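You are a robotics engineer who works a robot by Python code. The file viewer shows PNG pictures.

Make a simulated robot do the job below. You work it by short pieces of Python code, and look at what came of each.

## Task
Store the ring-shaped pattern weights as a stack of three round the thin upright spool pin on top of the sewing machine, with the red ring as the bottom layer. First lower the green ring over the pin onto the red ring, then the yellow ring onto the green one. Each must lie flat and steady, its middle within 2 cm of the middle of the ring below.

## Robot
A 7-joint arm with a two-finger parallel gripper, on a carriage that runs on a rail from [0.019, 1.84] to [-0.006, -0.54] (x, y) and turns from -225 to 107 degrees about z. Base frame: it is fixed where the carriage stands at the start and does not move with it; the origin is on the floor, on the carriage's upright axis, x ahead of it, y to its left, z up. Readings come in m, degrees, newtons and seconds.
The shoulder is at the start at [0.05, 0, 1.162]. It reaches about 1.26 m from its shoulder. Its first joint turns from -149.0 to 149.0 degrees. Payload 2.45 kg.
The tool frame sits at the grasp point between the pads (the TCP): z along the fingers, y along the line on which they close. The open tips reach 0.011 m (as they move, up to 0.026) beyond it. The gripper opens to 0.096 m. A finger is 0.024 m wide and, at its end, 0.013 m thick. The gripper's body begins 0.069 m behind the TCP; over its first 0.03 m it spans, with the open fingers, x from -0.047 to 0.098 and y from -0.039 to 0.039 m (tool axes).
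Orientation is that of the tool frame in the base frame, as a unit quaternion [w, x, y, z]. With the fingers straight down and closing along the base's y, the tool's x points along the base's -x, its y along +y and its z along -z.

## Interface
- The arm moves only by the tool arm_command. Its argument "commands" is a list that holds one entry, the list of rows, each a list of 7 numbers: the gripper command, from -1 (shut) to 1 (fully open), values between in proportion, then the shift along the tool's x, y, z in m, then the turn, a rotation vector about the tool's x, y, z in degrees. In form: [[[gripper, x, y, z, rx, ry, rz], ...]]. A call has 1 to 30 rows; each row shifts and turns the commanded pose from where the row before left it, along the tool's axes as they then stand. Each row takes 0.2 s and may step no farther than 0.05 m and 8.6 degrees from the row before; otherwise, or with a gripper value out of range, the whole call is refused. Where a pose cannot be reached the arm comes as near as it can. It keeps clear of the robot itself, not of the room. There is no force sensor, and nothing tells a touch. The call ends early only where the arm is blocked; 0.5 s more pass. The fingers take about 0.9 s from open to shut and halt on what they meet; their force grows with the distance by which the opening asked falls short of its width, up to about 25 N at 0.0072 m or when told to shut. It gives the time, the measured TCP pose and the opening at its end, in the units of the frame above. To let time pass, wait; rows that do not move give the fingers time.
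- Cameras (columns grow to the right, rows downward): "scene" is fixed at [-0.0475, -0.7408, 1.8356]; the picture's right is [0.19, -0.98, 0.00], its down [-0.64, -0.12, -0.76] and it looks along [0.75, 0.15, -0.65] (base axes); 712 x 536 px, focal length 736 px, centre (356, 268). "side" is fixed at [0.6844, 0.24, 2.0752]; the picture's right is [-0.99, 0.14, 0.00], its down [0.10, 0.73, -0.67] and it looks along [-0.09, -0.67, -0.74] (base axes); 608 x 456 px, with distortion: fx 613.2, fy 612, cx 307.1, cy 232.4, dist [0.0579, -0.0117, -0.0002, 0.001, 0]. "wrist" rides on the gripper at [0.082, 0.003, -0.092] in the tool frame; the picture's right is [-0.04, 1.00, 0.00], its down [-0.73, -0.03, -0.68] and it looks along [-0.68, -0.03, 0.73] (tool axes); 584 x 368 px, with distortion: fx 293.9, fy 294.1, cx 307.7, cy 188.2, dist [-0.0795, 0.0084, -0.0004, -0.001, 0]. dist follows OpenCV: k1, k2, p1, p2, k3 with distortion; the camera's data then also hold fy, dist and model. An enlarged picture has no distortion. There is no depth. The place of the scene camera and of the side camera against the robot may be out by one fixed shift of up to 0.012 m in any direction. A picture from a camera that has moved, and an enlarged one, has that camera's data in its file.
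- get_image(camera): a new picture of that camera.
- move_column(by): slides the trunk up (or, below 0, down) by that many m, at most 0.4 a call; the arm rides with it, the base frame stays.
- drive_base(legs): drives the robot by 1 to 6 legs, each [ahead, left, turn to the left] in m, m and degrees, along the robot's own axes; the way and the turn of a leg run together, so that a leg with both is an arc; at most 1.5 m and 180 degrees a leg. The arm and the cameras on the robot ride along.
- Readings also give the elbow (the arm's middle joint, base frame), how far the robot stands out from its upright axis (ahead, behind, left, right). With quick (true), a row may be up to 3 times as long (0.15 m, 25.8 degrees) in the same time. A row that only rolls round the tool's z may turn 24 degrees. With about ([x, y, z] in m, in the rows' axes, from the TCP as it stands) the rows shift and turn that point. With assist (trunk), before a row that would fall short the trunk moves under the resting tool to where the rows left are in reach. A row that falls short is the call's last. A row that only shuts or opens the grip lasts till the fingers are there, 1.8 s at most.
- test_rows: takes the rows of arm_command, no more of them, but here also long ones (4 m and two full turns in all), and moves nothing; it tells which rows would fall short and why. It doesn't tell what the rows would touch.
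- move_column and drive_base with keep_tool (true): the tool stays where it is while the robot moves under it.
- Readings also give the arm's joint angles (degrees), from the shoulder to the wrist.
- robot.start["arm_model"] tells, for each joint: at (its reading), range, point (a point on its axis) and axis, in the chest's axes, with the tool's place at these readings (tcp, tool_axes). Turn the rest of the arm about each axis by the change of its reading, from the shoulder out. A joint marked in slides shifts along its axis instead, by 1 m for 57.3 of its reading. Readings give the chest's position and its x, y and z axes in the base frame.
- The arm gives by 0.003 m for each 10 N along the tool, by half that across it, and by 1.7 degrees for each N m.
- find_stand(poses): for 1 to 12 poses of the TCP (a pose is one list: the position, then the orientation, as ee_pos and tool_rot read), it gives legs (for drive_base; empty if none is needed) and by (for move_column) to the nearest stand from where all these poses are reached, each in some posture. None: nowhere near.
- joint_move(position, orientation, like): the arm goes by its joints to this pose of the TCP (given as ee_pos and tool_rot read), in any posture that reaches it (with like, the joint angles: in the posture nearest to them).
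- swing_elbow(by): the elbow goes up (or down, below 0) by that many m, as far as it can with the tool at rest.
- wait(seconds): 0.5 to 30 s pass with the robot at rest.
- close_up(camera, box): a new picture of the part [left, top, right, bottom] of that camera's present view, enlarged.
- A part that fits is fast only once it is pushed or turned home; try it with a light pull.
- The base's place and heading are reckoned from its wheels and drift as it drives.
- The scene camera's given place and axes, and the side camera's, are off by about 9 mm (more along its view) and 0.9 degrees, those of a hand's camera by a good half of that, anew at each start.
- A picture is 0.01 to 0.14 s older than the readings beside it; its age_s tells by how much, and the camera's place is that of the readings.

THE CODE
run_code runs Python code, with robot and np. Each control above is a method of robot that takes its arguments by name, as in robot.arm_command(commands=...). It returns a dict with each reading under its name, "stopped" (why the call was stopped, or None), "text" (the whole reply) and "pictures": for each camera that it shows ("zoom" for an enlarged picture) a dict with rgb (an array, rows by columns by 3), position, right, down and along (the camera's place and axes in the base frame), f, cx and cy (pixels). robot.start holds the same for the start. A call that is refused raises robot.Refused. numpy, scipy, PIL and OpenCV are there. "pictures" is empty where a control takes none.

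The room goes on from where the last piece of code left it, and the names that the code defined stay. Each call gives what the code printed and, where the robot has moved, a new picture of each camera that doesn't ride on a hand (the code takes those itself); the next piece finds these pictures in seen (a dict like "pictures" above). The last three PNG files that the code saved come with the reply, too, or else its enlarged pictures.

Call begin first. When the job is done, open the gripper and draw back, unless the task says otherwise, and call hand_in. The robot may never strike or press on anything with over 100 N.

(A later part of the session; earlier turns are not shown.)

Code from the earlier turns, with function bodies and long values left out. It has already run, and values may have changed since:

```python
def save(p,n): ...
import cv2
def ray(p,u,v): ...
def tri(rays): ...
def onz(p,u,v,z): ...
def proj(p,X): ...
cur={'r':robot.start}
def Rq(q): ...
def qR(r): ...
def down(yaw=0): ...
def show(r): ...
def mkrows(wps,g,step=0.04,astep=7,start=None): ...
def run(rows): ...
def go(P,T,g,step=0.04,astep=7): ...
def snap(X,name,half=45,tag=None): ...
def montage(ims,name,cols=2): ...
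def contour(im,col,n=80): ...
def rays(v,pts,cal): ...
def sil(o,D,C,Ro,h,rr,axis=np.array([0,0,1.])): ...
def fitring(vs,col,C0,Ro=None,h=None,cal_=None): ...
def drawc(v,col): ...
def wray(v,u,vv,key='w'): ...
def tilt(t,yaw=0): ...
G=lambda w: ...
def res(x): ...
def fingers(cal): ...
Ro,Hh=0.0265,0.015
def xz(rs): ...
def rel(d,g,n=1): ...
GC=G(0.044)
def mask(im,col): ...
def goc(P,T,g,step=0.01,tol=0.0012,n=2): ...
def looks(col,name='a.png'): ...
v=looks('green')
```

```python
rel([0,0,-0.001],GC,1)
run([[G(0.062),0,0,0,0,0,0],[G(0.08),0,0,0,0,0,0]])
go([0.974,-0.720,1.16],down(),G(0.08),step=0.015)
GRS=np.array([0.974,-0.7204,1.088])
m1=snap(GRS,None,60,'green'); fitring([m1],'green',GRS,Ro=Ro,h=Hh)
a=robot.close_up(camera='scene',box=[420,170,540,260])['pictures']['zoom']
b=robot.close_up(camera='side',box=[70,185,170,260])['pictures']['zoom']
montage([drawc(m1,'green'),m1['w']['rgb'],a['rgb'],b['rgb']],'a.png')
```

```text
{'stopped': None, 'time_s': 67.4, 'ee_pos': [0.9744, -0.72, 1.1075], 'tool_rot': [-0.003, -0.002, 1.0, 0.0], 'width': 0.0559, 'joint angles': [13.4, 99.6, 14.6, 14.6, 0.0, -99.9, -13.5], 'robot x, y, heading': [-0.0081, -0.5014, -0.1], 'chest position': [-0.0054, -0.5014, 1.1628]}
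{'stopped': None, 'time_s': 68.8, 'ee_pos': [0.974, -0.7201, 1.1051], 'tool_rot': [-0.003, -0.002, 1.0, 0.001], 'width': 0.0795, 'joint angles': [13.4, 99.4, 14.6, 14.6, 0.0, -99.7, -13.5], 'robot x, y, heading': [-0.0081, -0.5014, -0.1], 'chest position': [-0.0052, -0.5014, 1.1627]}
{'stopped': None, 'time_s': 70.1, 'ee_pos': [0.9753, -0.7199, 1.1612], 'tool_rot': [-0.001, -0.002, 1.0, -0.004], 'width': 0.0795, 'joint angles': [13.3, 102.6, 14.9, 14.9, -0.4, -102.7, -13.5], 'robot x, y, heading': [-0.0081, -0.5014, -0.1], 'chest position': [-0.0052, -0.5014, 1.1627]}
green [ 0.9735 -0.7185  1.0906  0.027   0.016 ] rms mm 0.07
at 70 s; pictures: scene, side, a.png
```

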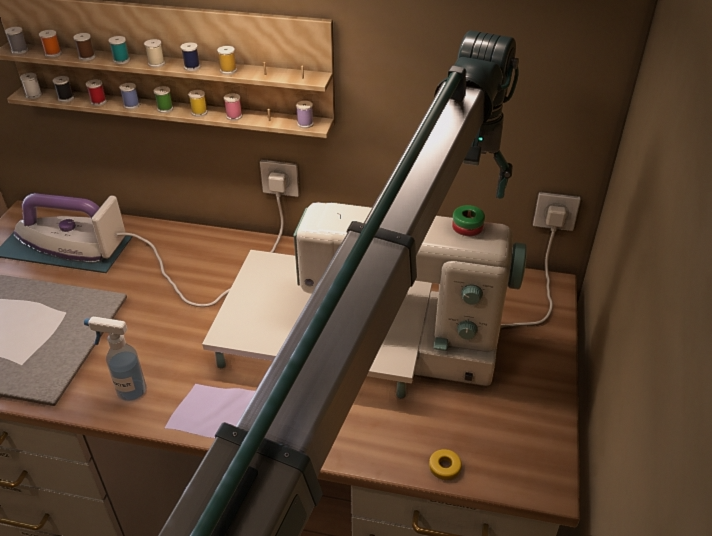

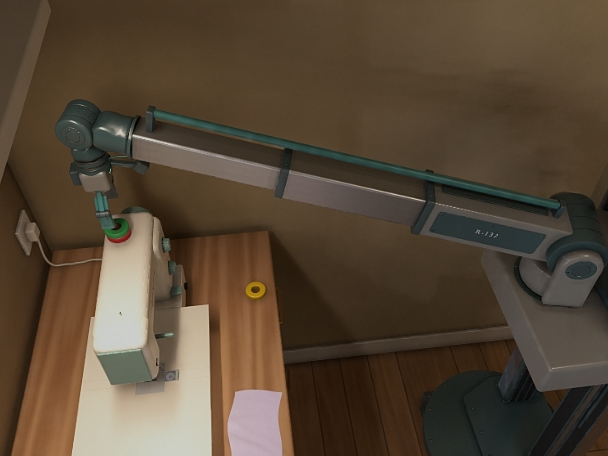

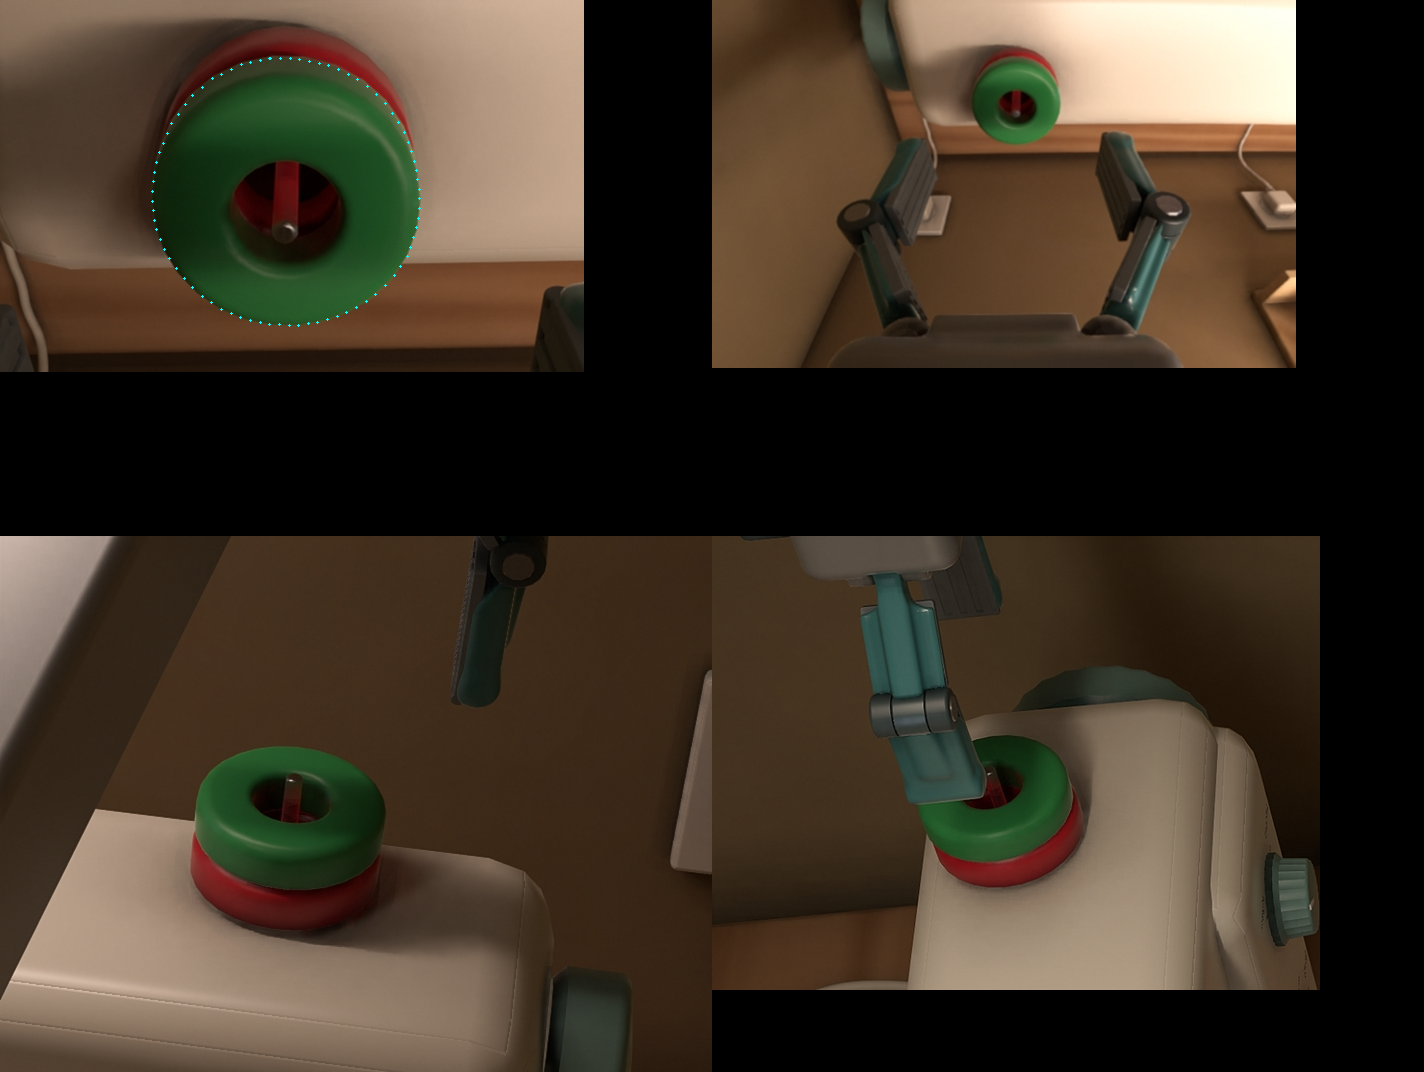

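```python
YE=np.array([0.683,-0.732,0.786])
run(mkrows([([0.72,-0.73,1.17],down()),([0.665,-0.732,1.05],down()),([0.655,-0.732,0.89],down())],G(0.08),step=0.035))
y2=snap(YE,None,60,'yellow'); xa=fitring([y2],'yellow',YE,Ro=Ro,h=Hh)
go([xa[0],xa[1],0.84],down(),G(0.08),step=0.02)
y3=snap(YE,None,75,'yellow'); xy=fitring([y3],'yellow',YE,Ro=Ro,h=Hh)
montage([y2['w']['rgb'],drawc(y2,'yellow'),y3['w']['rgb'],drawc(y3,'yellow')],'a.png')
```

```text
{'stopped': None, 'time_s': 74.0, 'ee_pos': [0.6544, -0.7292, 0.8881], 'tool_rot': [-0.001, 0.001, 1.0, -0.001], 'width': 0.0795, 'joint angles': [20.7, 84.9, 5.6, 5.6, 0.0, -84.9, -20.3], 'robot x, y, heading': [-0.0081, -0.5014, -0.1], 'chest position': [-0.0052, -0.5014, 1.1627]}
yellow [ 0.6844 -0.7347  0.7859  0.027   0.016 ] rms mm 0.28
{'stopped': None, 'time_s': 75.1, 'ee_pos': [0.6836, -0.7337, 0.8403], 'tool_rot': [-0.001, 0.001, 1.0, 0.003], 'width': 0.0795, 'joint angles': [20.4, 81.2, 6.6, 6.6, 0.4, -81.4, -20.0], 'robot x, y, heading': [-0.0081, -0.5014, -0.1], 'chest position': [-0.0052, -0.5015, 1.1627]}
yellow [ 0.6868 -0.7351  0.7854  0.027   0.016 ] rms mm 0.4
at 75 s; pictures: scene, side, a.png
```

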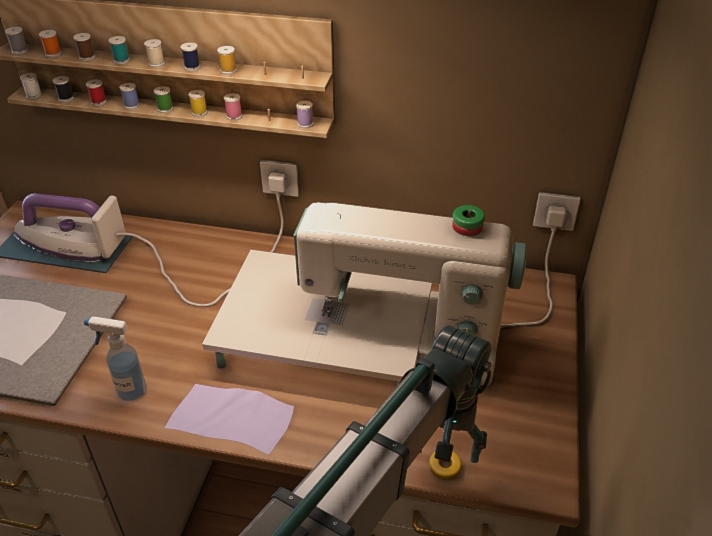

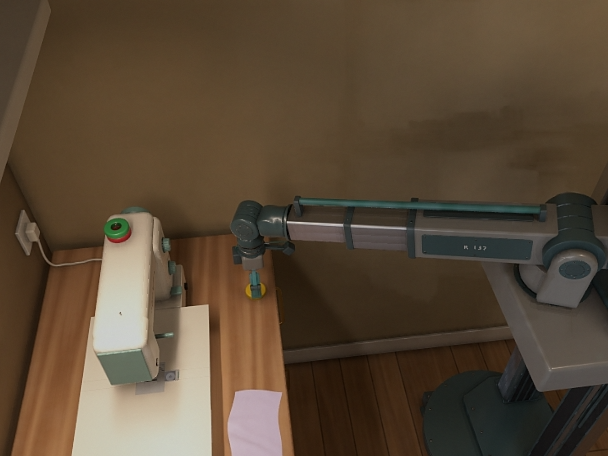

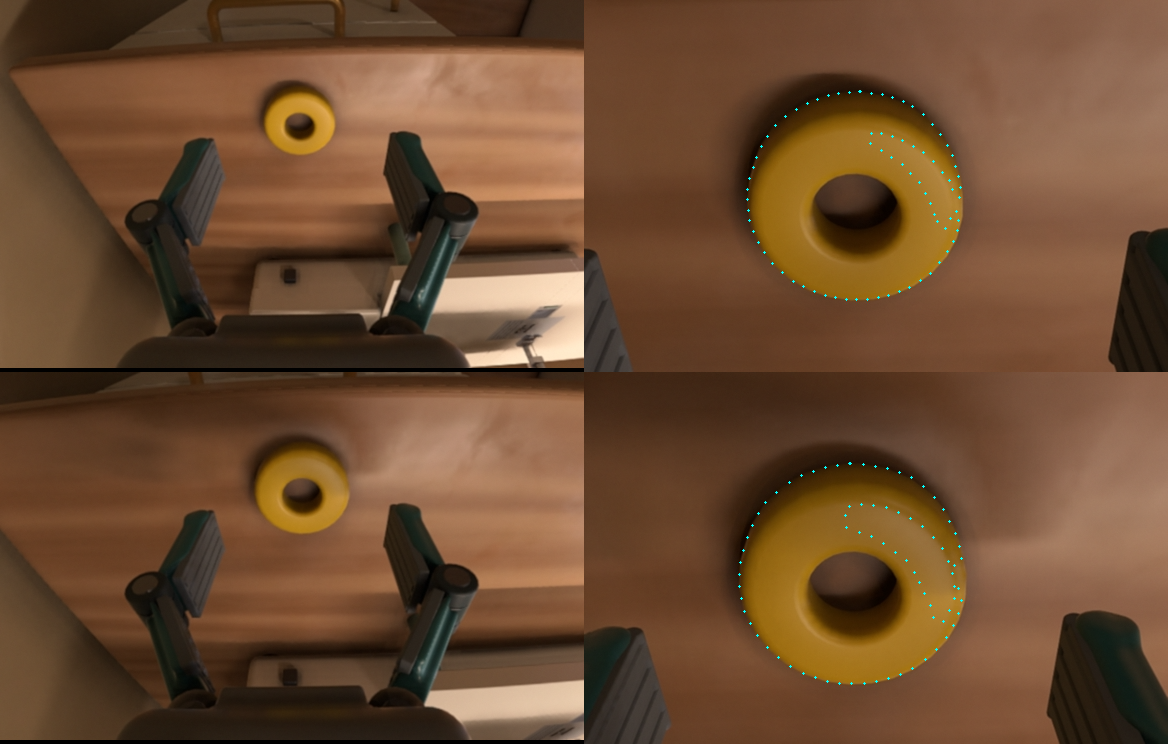

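```python
def mask(im,col):
    im=cv2.GaussianBlur(im,(5,5),0)
    h=cv2.cvtColor(im,cv2.COLOR_RGB2HSV).astype(int);H,S_,V=h[...,0],h[...,1],h[...,2]
    if col=='red': m=((H<5)|(H>170))&(S_>150)&(V>40)
    if col=='green': m=(H>22)&(H<90)&(S_>70)&(V>15)
    if col=='yellow': m=((H>=14)&(H<32)&(S_>185)&(V>40))|((H>=16)&(H<32)&(S_>140)&(V>100))
    return m.astype(np.uint8)
xa=fitring([y2],'yellow',YE,Ro=Ro,h=Hh); xb=fitring([y3],'yellow',YE,Ro=Ro,h=Hh)
c=(xa[:3]+xb[:3])/2
go([c[0],c[1],0.814],down(),G(0.08),step=0.012)
go([c[0],c[1],0.805],down(),G(0.08),step=0.005)
y4=snap(YE,None,90,'yellow'); xy=fitring([y4],'yellow',YE,Ro=Ro,h=Hh); print('in tool',y4['Q'].inv().apply(xy[:3]-y4['p']))
montage([y4['w']['rgb'],drawc(y4,'yellow')],'a.png')
```

```text
yellow [ 0.6833 -0.7342  0.7879  0.027   0.016 ] rms mm 0.11
yellow [ 0.6857 -0.7345  0.7873  0.027   0.016 ] rms mm 0.09
{'stopped': None, 'time_s': 76.3, 'ee_pos': [0.6858, -0.7344, 0.8128], 'tool_rot': [0.001, 0.002, 1.0, 0.0], 'width': 0.0795, 'joint angles': [20.2, 79.0, 6.7, 6.7, -0.1, -78.9, -19.8], 'robot x, y, heading': [-0.0081, -0.5014, -0.1], 'chest position': [-0.0053, -0.5014, 1.1627]}
{'stopped': None, 'time_s': 77.0, 'ee_pos': [0.6842, -0.7358, 0.8064], 'tool_rot': [0.002, -0.002, 1.0, -0.001], 'width': 0.0795, 'joint angles': [20.3, 78.4, 6.7, 6.7, 0.0, -78.3, -20.4], 'robot x, y, heading': [-0.0081, -0.5014, -0.1], 'chest position': [-0.0052, -0.5014, 1.1627]}
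yellow [ 0.6841 -0.7347  0.786   0.027   0.016 ] rms mm 0.17
in tool [0.00013625 0.001147   0.02036784]
at 77 s; pictures: scene, side, a.png
```

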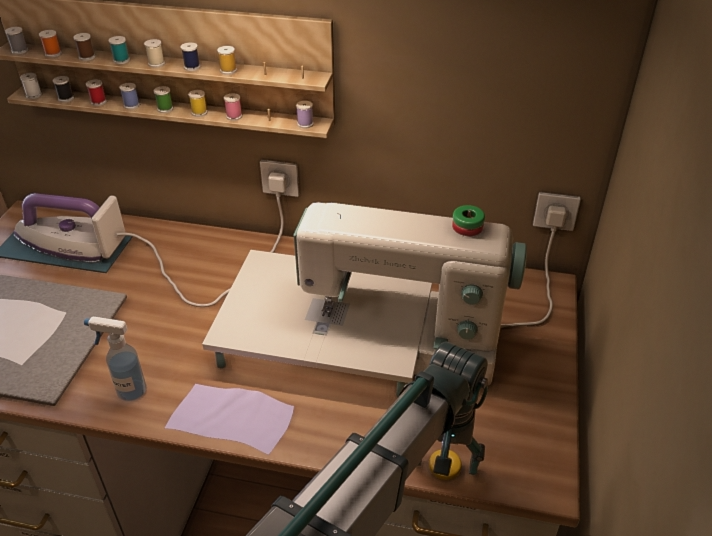

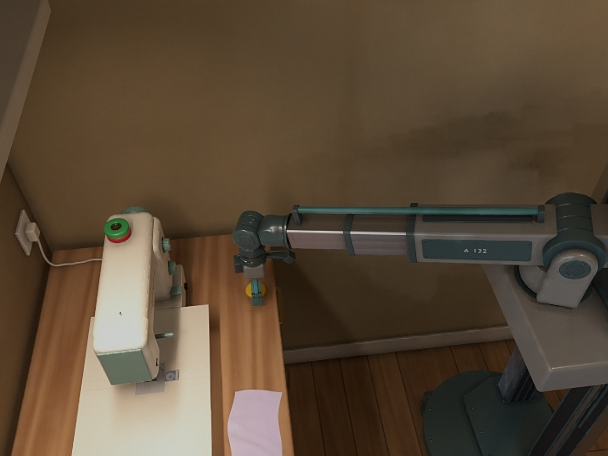

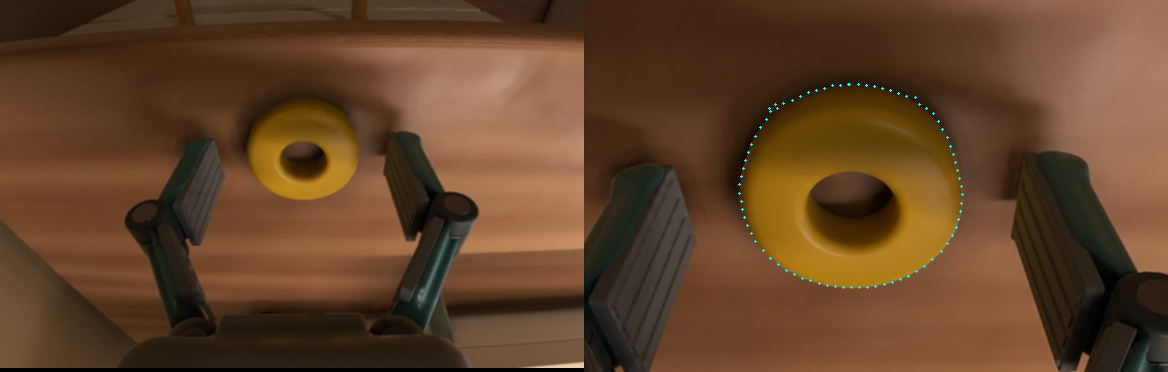

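```python
run([[G(0.064),0,0,0,0,0,0],[GC,0,0,0,0,0,0],[GC,0,0,0,0,0,0]])
go([0.6842,-0.735,0.836],down(),GC,step=0.01)
p=np.array(cur['r']['ee_pos'])
y5=snap(p-[0,0,0.02],None,75,'yellow'); xy=fitring([y5],'yellow',p-[0,0,0.02],Ro=Ro,h=Hh); print('in tool',y5['Q'].inv().apply(xy[:3]-y5['p']))
montage([y5['w']['rgb'],drawc(y5,'yellow')],'a.png')
```

```text
{'stopped': None, 'time_s': 78.1, 'ee_pos': [0.6842, -0.7359, 0.8063], 'tool_rot': [0.002, -0.002, 1.0, 0.0], 'width': 0.0559, 'joint angles': [20.3, 78.4, 6.7, 6.7, 0.0, -78.3, -20.5], 'robot x, y, heading': [-0.0081, -0.5014, -0.1], 'chest position': [-0.0052, -0.5014, 1.1627]}
{'stopped': None, 'time_s': 79.2, 'ee_pos': [0.6835, -0.7342, 0.8335], 'tool_rot': [0.001, 0.002, 1.0, -0.001], 'width': 0.0559, 'joint angles': [20.2, 80.7, 6.6, 6.6, -0.1, -80.6, -19.8], 'robot x, y, heading': [-0.0081, -0.5014, -0.1], 'chest position': [-0.0051, -0.5015, 1.1627]}
yellow [ 0.6846 -0.734   0.816   0.027   0.016 ] rms mm 0.33
in tool [-0.00105456  0.00024778  0.01746449]
at 79 s; pictures: scene, side, a.png
```

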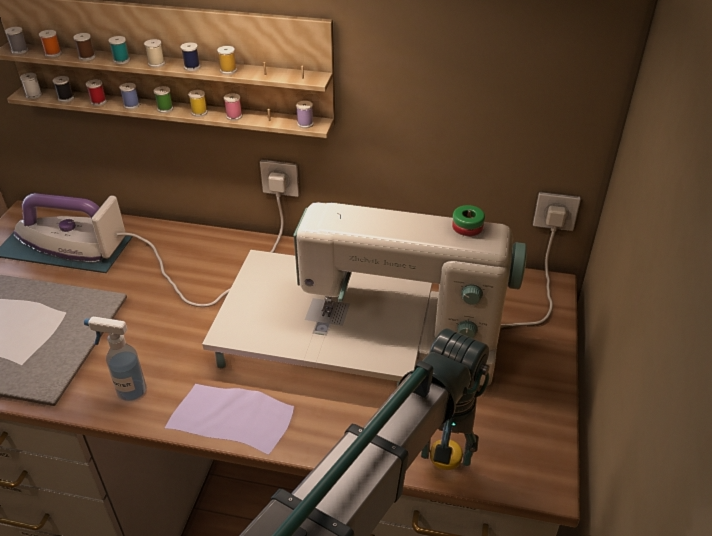

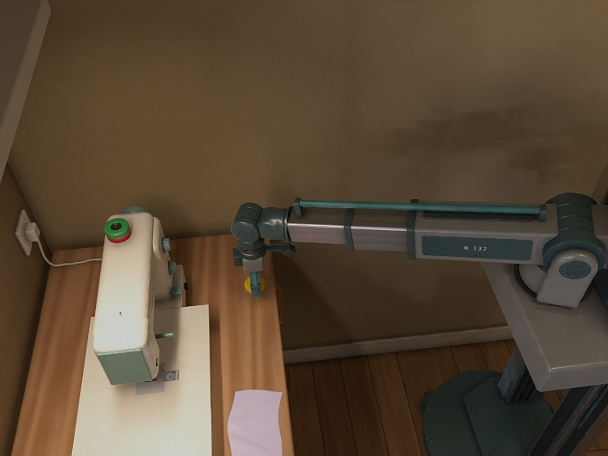

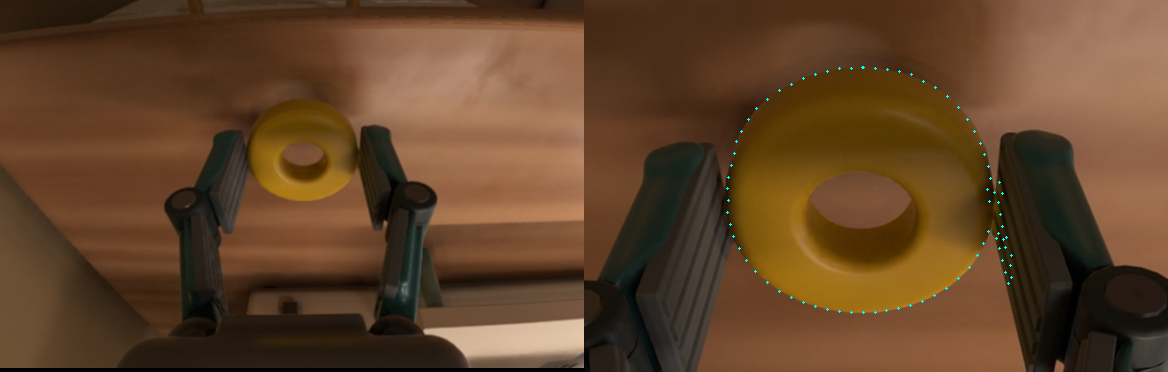

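```python
run(mkrows([([0.70,-0.73,1.17],down()),([0.80,-0.725,1.19],down()),([0.974,-0.720,1.19],down())],GC,step=0.025))
go([0.974,-0.720,1.145],down(),GC,step=0.01)
v=looks('yellow'); xa=fitring([v],'yellow',v['p']+[0,0,-0.019],Ro=Ro,h=Hh)
```

```text
{'stopped': None, 'time_s': 84.9, 'ee_pos': [0.9761, -0.7188, 1.1899], 'tool_rot': [0.0, -0.002, 1.0, 0.004], 'width': 0.0559, 'joint angles': [13.4, 104.3, 15.1, 15.1, 0.4, -104.4, -13.5], 'robot x, y, heading': [-0.0081, -0.5014, -0.1], 'chest position': [-0.0052, -0.5015, 1.1627]}
{'stopped': None, 'time_s': 86.7, 'ee_pos': [0.9754, -0.7206, 1.1453], 'tool_rot': [-0.004, 0.0, 1.0, -0.001], 'width': 0.0559, 'joint angles': [13.4, 101.8, 14.8, 14.8, -0.3, -102.1, -13.2], 'robot x, y, heading': [-0.0081, -0.5014, -0.1], 'chest position': [-0.0051, -0.5015, 1.1627]}
yellow [ 0.9781 -0.7207  1.1247  0.027   0.016 ] rms mm 0.5
at 87 s; pictures: scene, side, a.png
```

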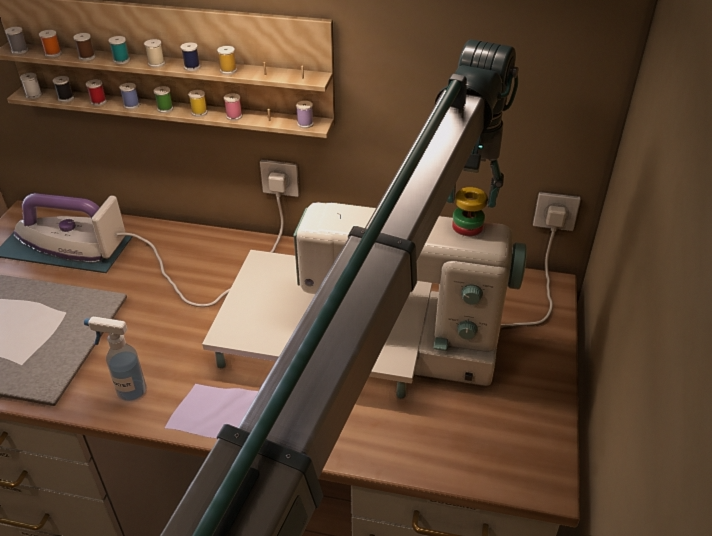

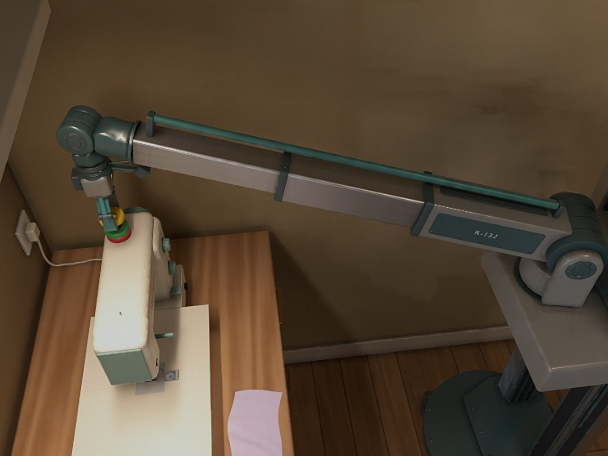

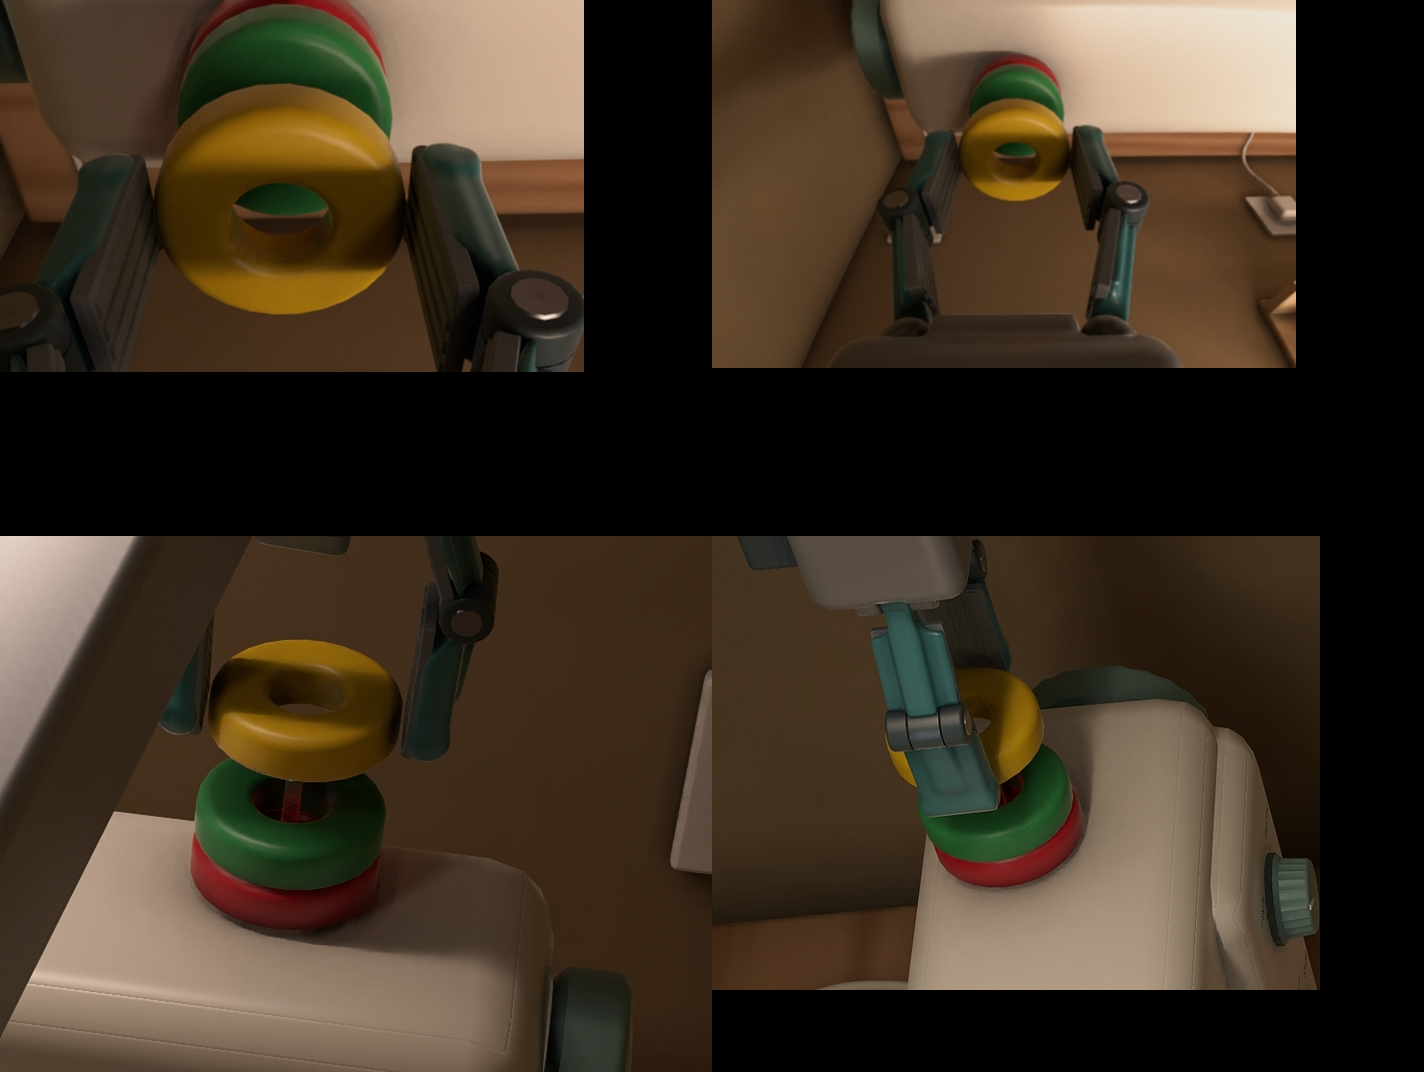

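```python
go([0.9735,-0.720,1.131],down(),GC,step=0.004)
go([0.9737,-0.720,1.1245],down(),GC,step=0.002)
v=looks('yellow'); xa=fitring([v],'yellow',v['p']+[0,0,-0.019],Ro=Ro,h=Hh)
```

```text
{'stopped': None, 'time_s': 87.9, 'ee_pos': [0.9724, -0.7209, 1.1308], 'tool_rot': [0.001, 0.001, 1.0, -0.001], 'width': 0.0559, 'joint angles': [13.5, 101.1, 14.7, 14.7, -0.1, -100.9, -13.1], 'robot x, y, heading': [-0.0081, -0.5014, -0.1], 'chest position': [-0.0051, -0.5015, 1.1627]}
{'stopped': None, 'time_s': 89.1, 'ee_pos': [0.9728, -0.7189, 1.1253], 'tool_rot': [0.001, 0.001, 1.0, -0.001], 'width': 0.0559, 'joint angles': [13.4, 100.7, 14.6, 14.6, -0.1, -100.5, -13.1], 'robot x, y, heading': [-0.0081, -0.5014, -0.1], 'chest position': [-0.0051, -0.5015, 1.1627]}
yellow [ 0.9762 -0.7203  1.1036  0.027   0.016 ] rms mm 0.38
at 89 s; pictures: scene, side, a.png
```

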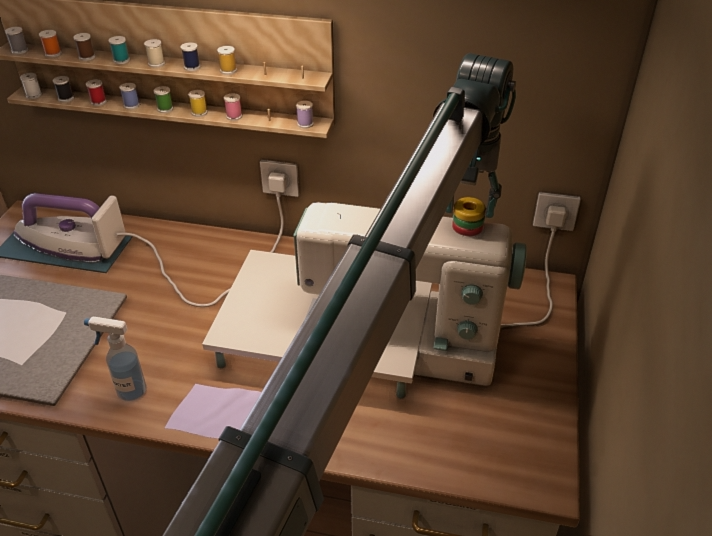

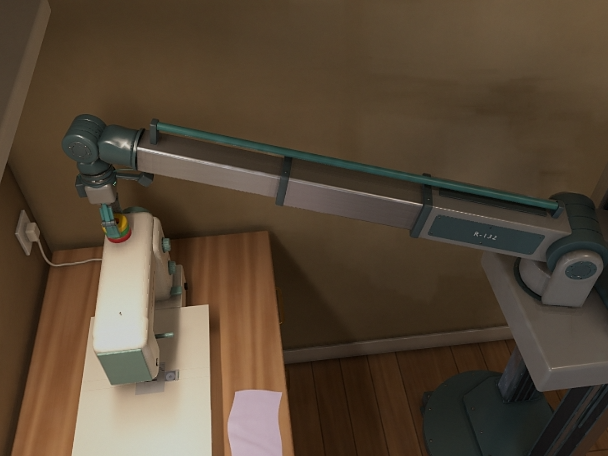

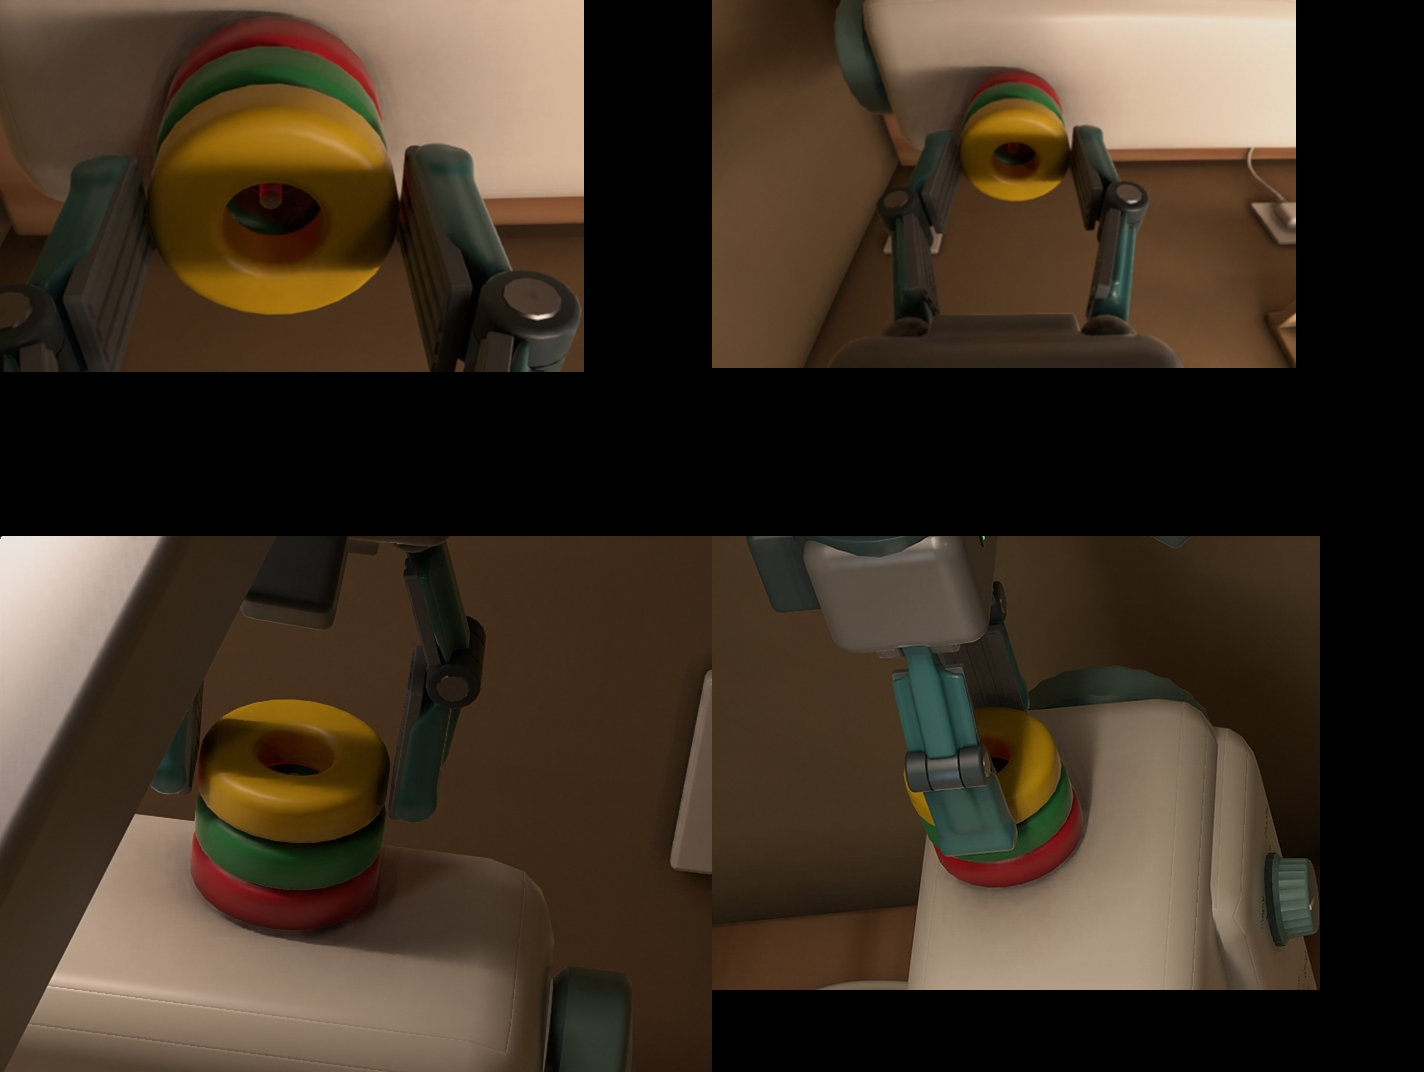

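```python
rel([0,0,-0.003],GC,2)
a0=robot.close_up(camera='scene',box=[420,170,540,260])['pictures']['zoom']
run([[G(0.062),0,0,0,0,0,0],[G(0.082),0,0,0,0,0,0]])
go([0.974,-0.720,1.18],down(),G(0.082),step=0.015)
YS=np.array([0.974,-0.7204,1.104])
m2=snap(YS,None,60,'yellow'); fitring([m2],'yellow',YS,Ro=Ro,h=Hh)
a=robot.close_up(camera='scene',box=[420,170,540,260])['pictures']['zoom']
b=robot.close_up(camera='side',box=[70,185,170,260])['pictures']['zoom']
montage([m2['z']['rgb'],a0['rgb'],a['rgb'],b['rgb']],'a.png')
```

```text
{'stopped': None, 'time_s': 89.7, 'ee_pos': [0.9734, -0.7202, 1.1223], 'tool_rot': [0.001, 0.001, 1.0, -0.001], 'width': 0.0559, 'joint angles': [13.4, 100.6, 14.6, 14.6, 0.0, -100.4, -13.1], 'robot x, y, heading': [-0.0081, -0.5014, -0.1], 'chest position': [-0.0053, -0.5014, 1.1628]}
{'stopped': None, 'time_s': 90.9, 'ee_pos': [0.9747, -0.7194, 1.1223], 'tool_rot': [0.001, -0.003, 1.0, 0.0], 'width': 0.0826, 'joint angles': [13.4, 100.5, 14.6, 14.6, 0.0, -100.4, -13.5], 'robot x, y, heading': [-0.0081, -0.5014, -0.1], 'chest position': [-0.0052, -0.5014, 1.1627]}
{'stopped': None, 'time_s': 92.2, 'ee_pos': [0.9733, -0.7189, 1.1799], 'tool_rot': [0.001, 0.002, 1.0, 0.0], 'width': 0.0826, 'joint angles': [13.4, 103.8, 15.0, 15.0, 0.0, -103.7, -13.0], 'robot x, y, heading': [-0.0081, -0.5014, -0.1], 'chest position': [-0.0052, -0.5014, 1.1627]}
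yellow [ 0.9746 -0.7193  1.1042  0.027   0.016 ] rms mm 0.14
at 92 s; pictures: scene, side, a.png
```

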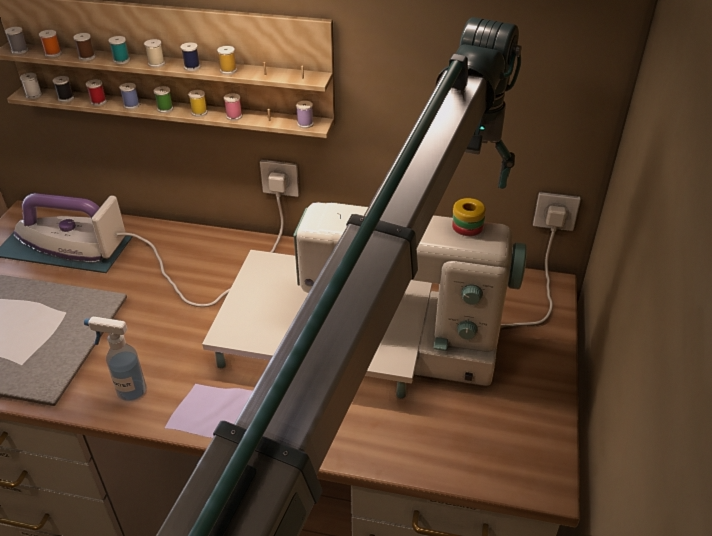

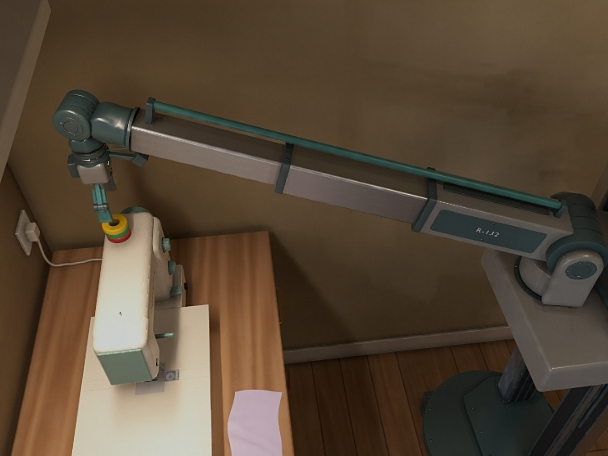

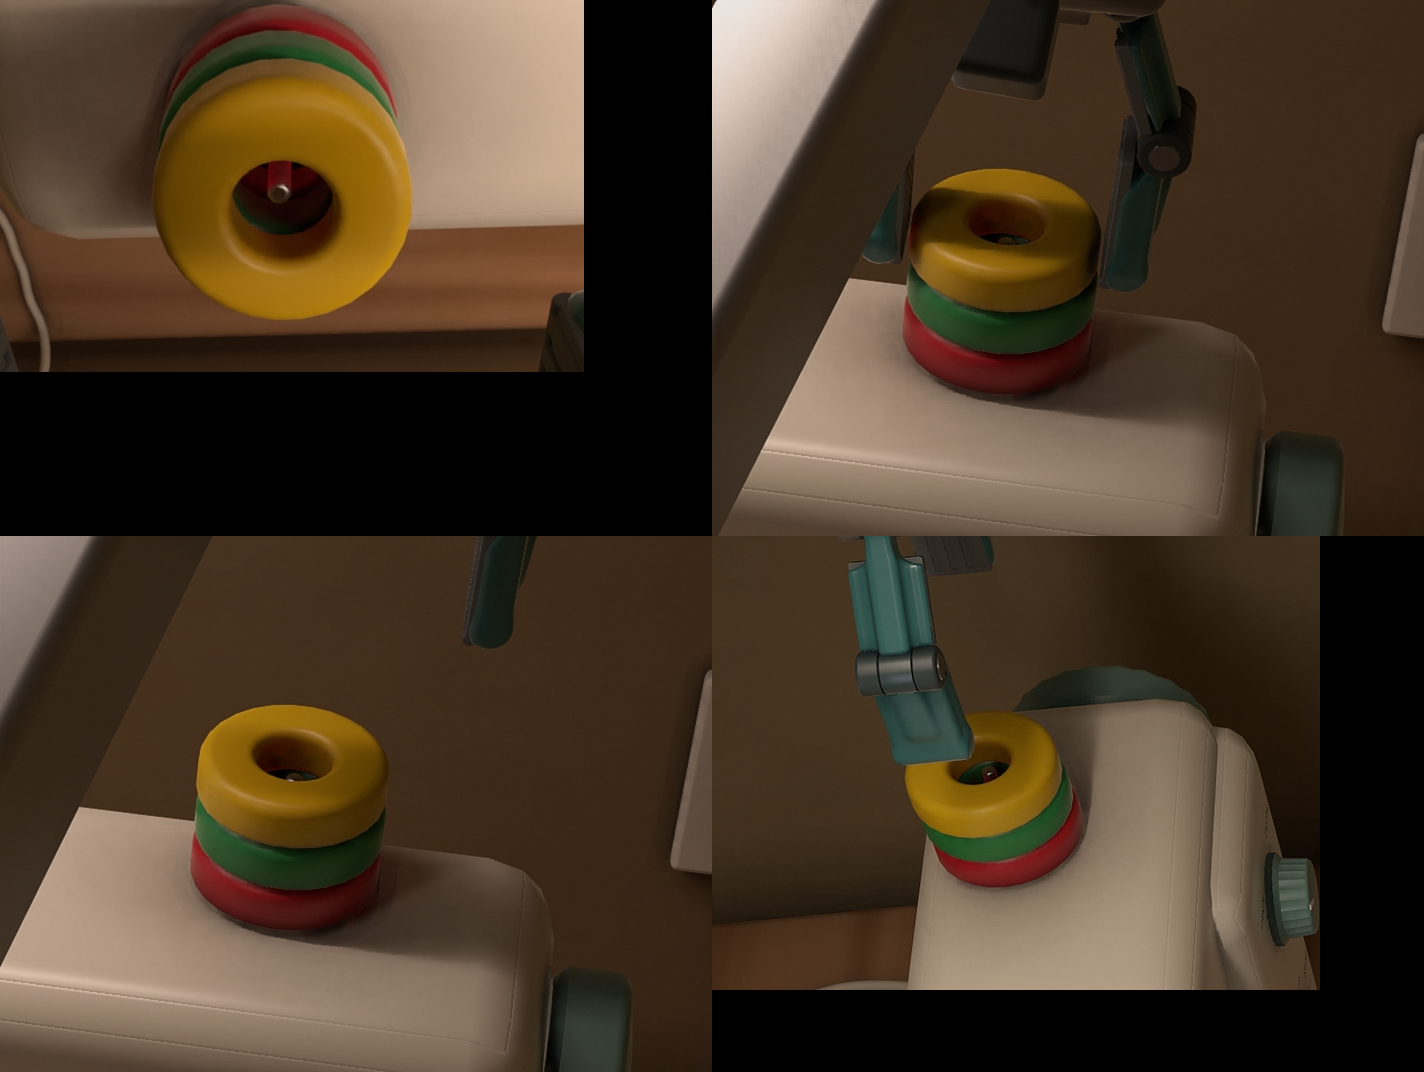

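```python
run(mkrows([([0.95,-0.72,1.22],down()),([0.70,-0.70,1.22],down())],1,step=0.03))
r=robot.wait(seconds=3); cur['r']=r
a=robot.close_up(camera='scene',box=[420,170,540,260])['pictures']['zoom']
b=robot.close_up(camera='side',box=[70,185,170,260])['pictures']['zoom']
w=robot.get_image(camera='wrist')['pictures']['wrist']
montage([a['rgb'],b['rgb'],w['rgb']],'a.png')
```

```text
{'stopped': None, 'time_s': 94.9, 'ee_pos': [0.6991, -0.7004, 1.2197], 'tool_rot': [0.002, 0.001, 1.0, 0.0], 'width': 0.0958, 'joint angles': [17.1, 111.9, 7.9, 7.9, 0.1, -111.6, -16.8], 'robot x, y, heading': [-0.0081, -0.5014, -0.1], 'chest position': [-0.0053, -0.5014, 1.1627]}
at 98 s; pictures: scene, side, a.png
```

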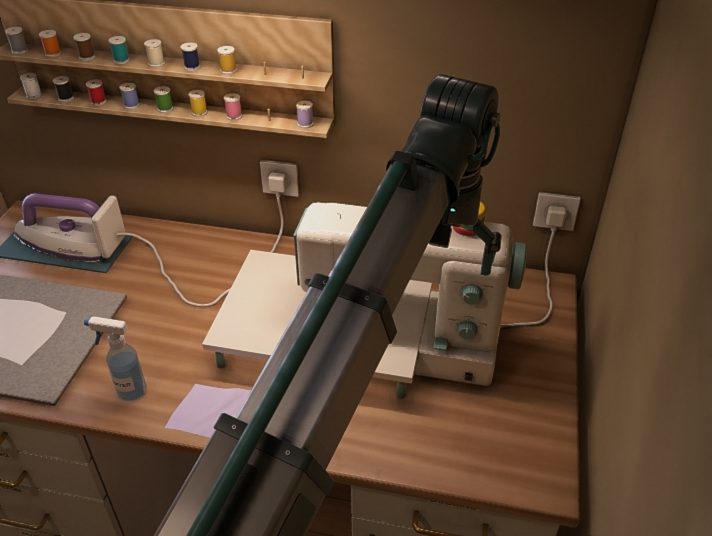

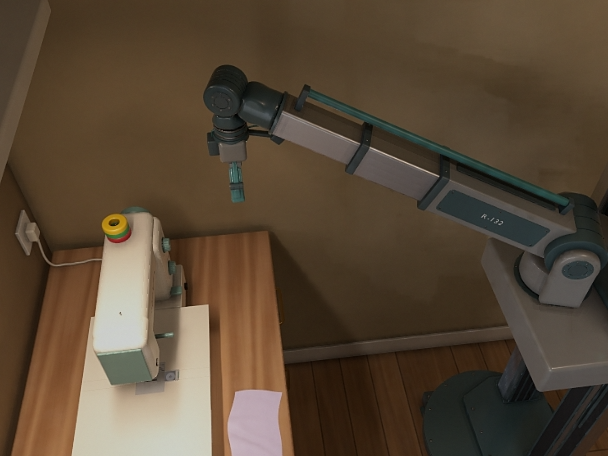

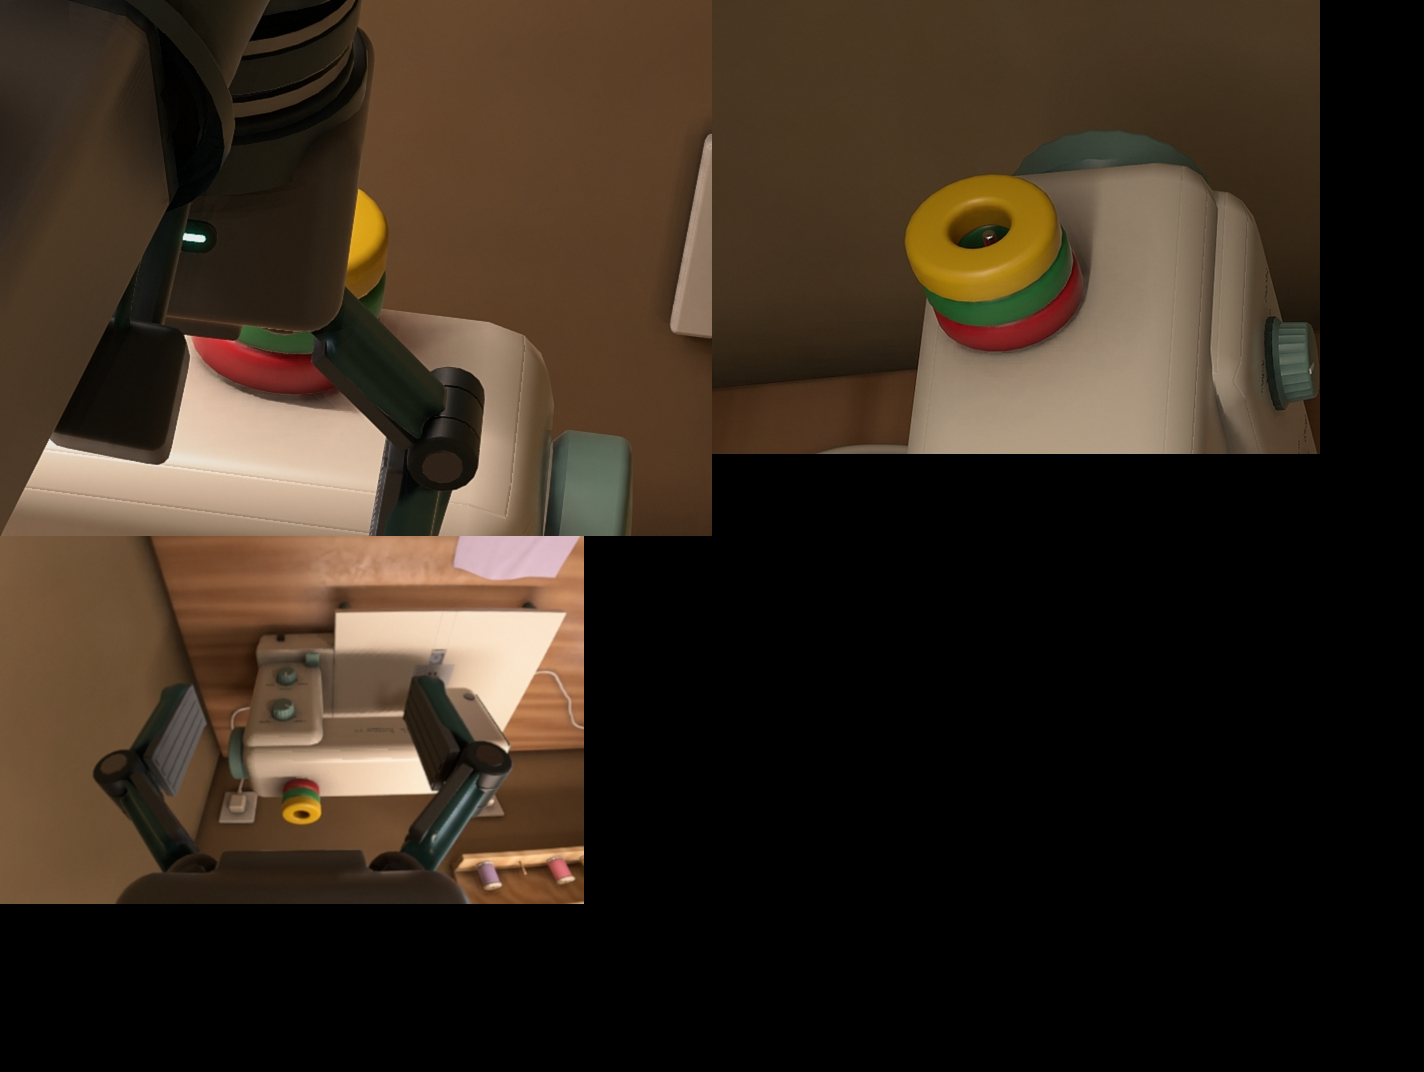

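Request:
hand_in()

```text
Handed in.
```

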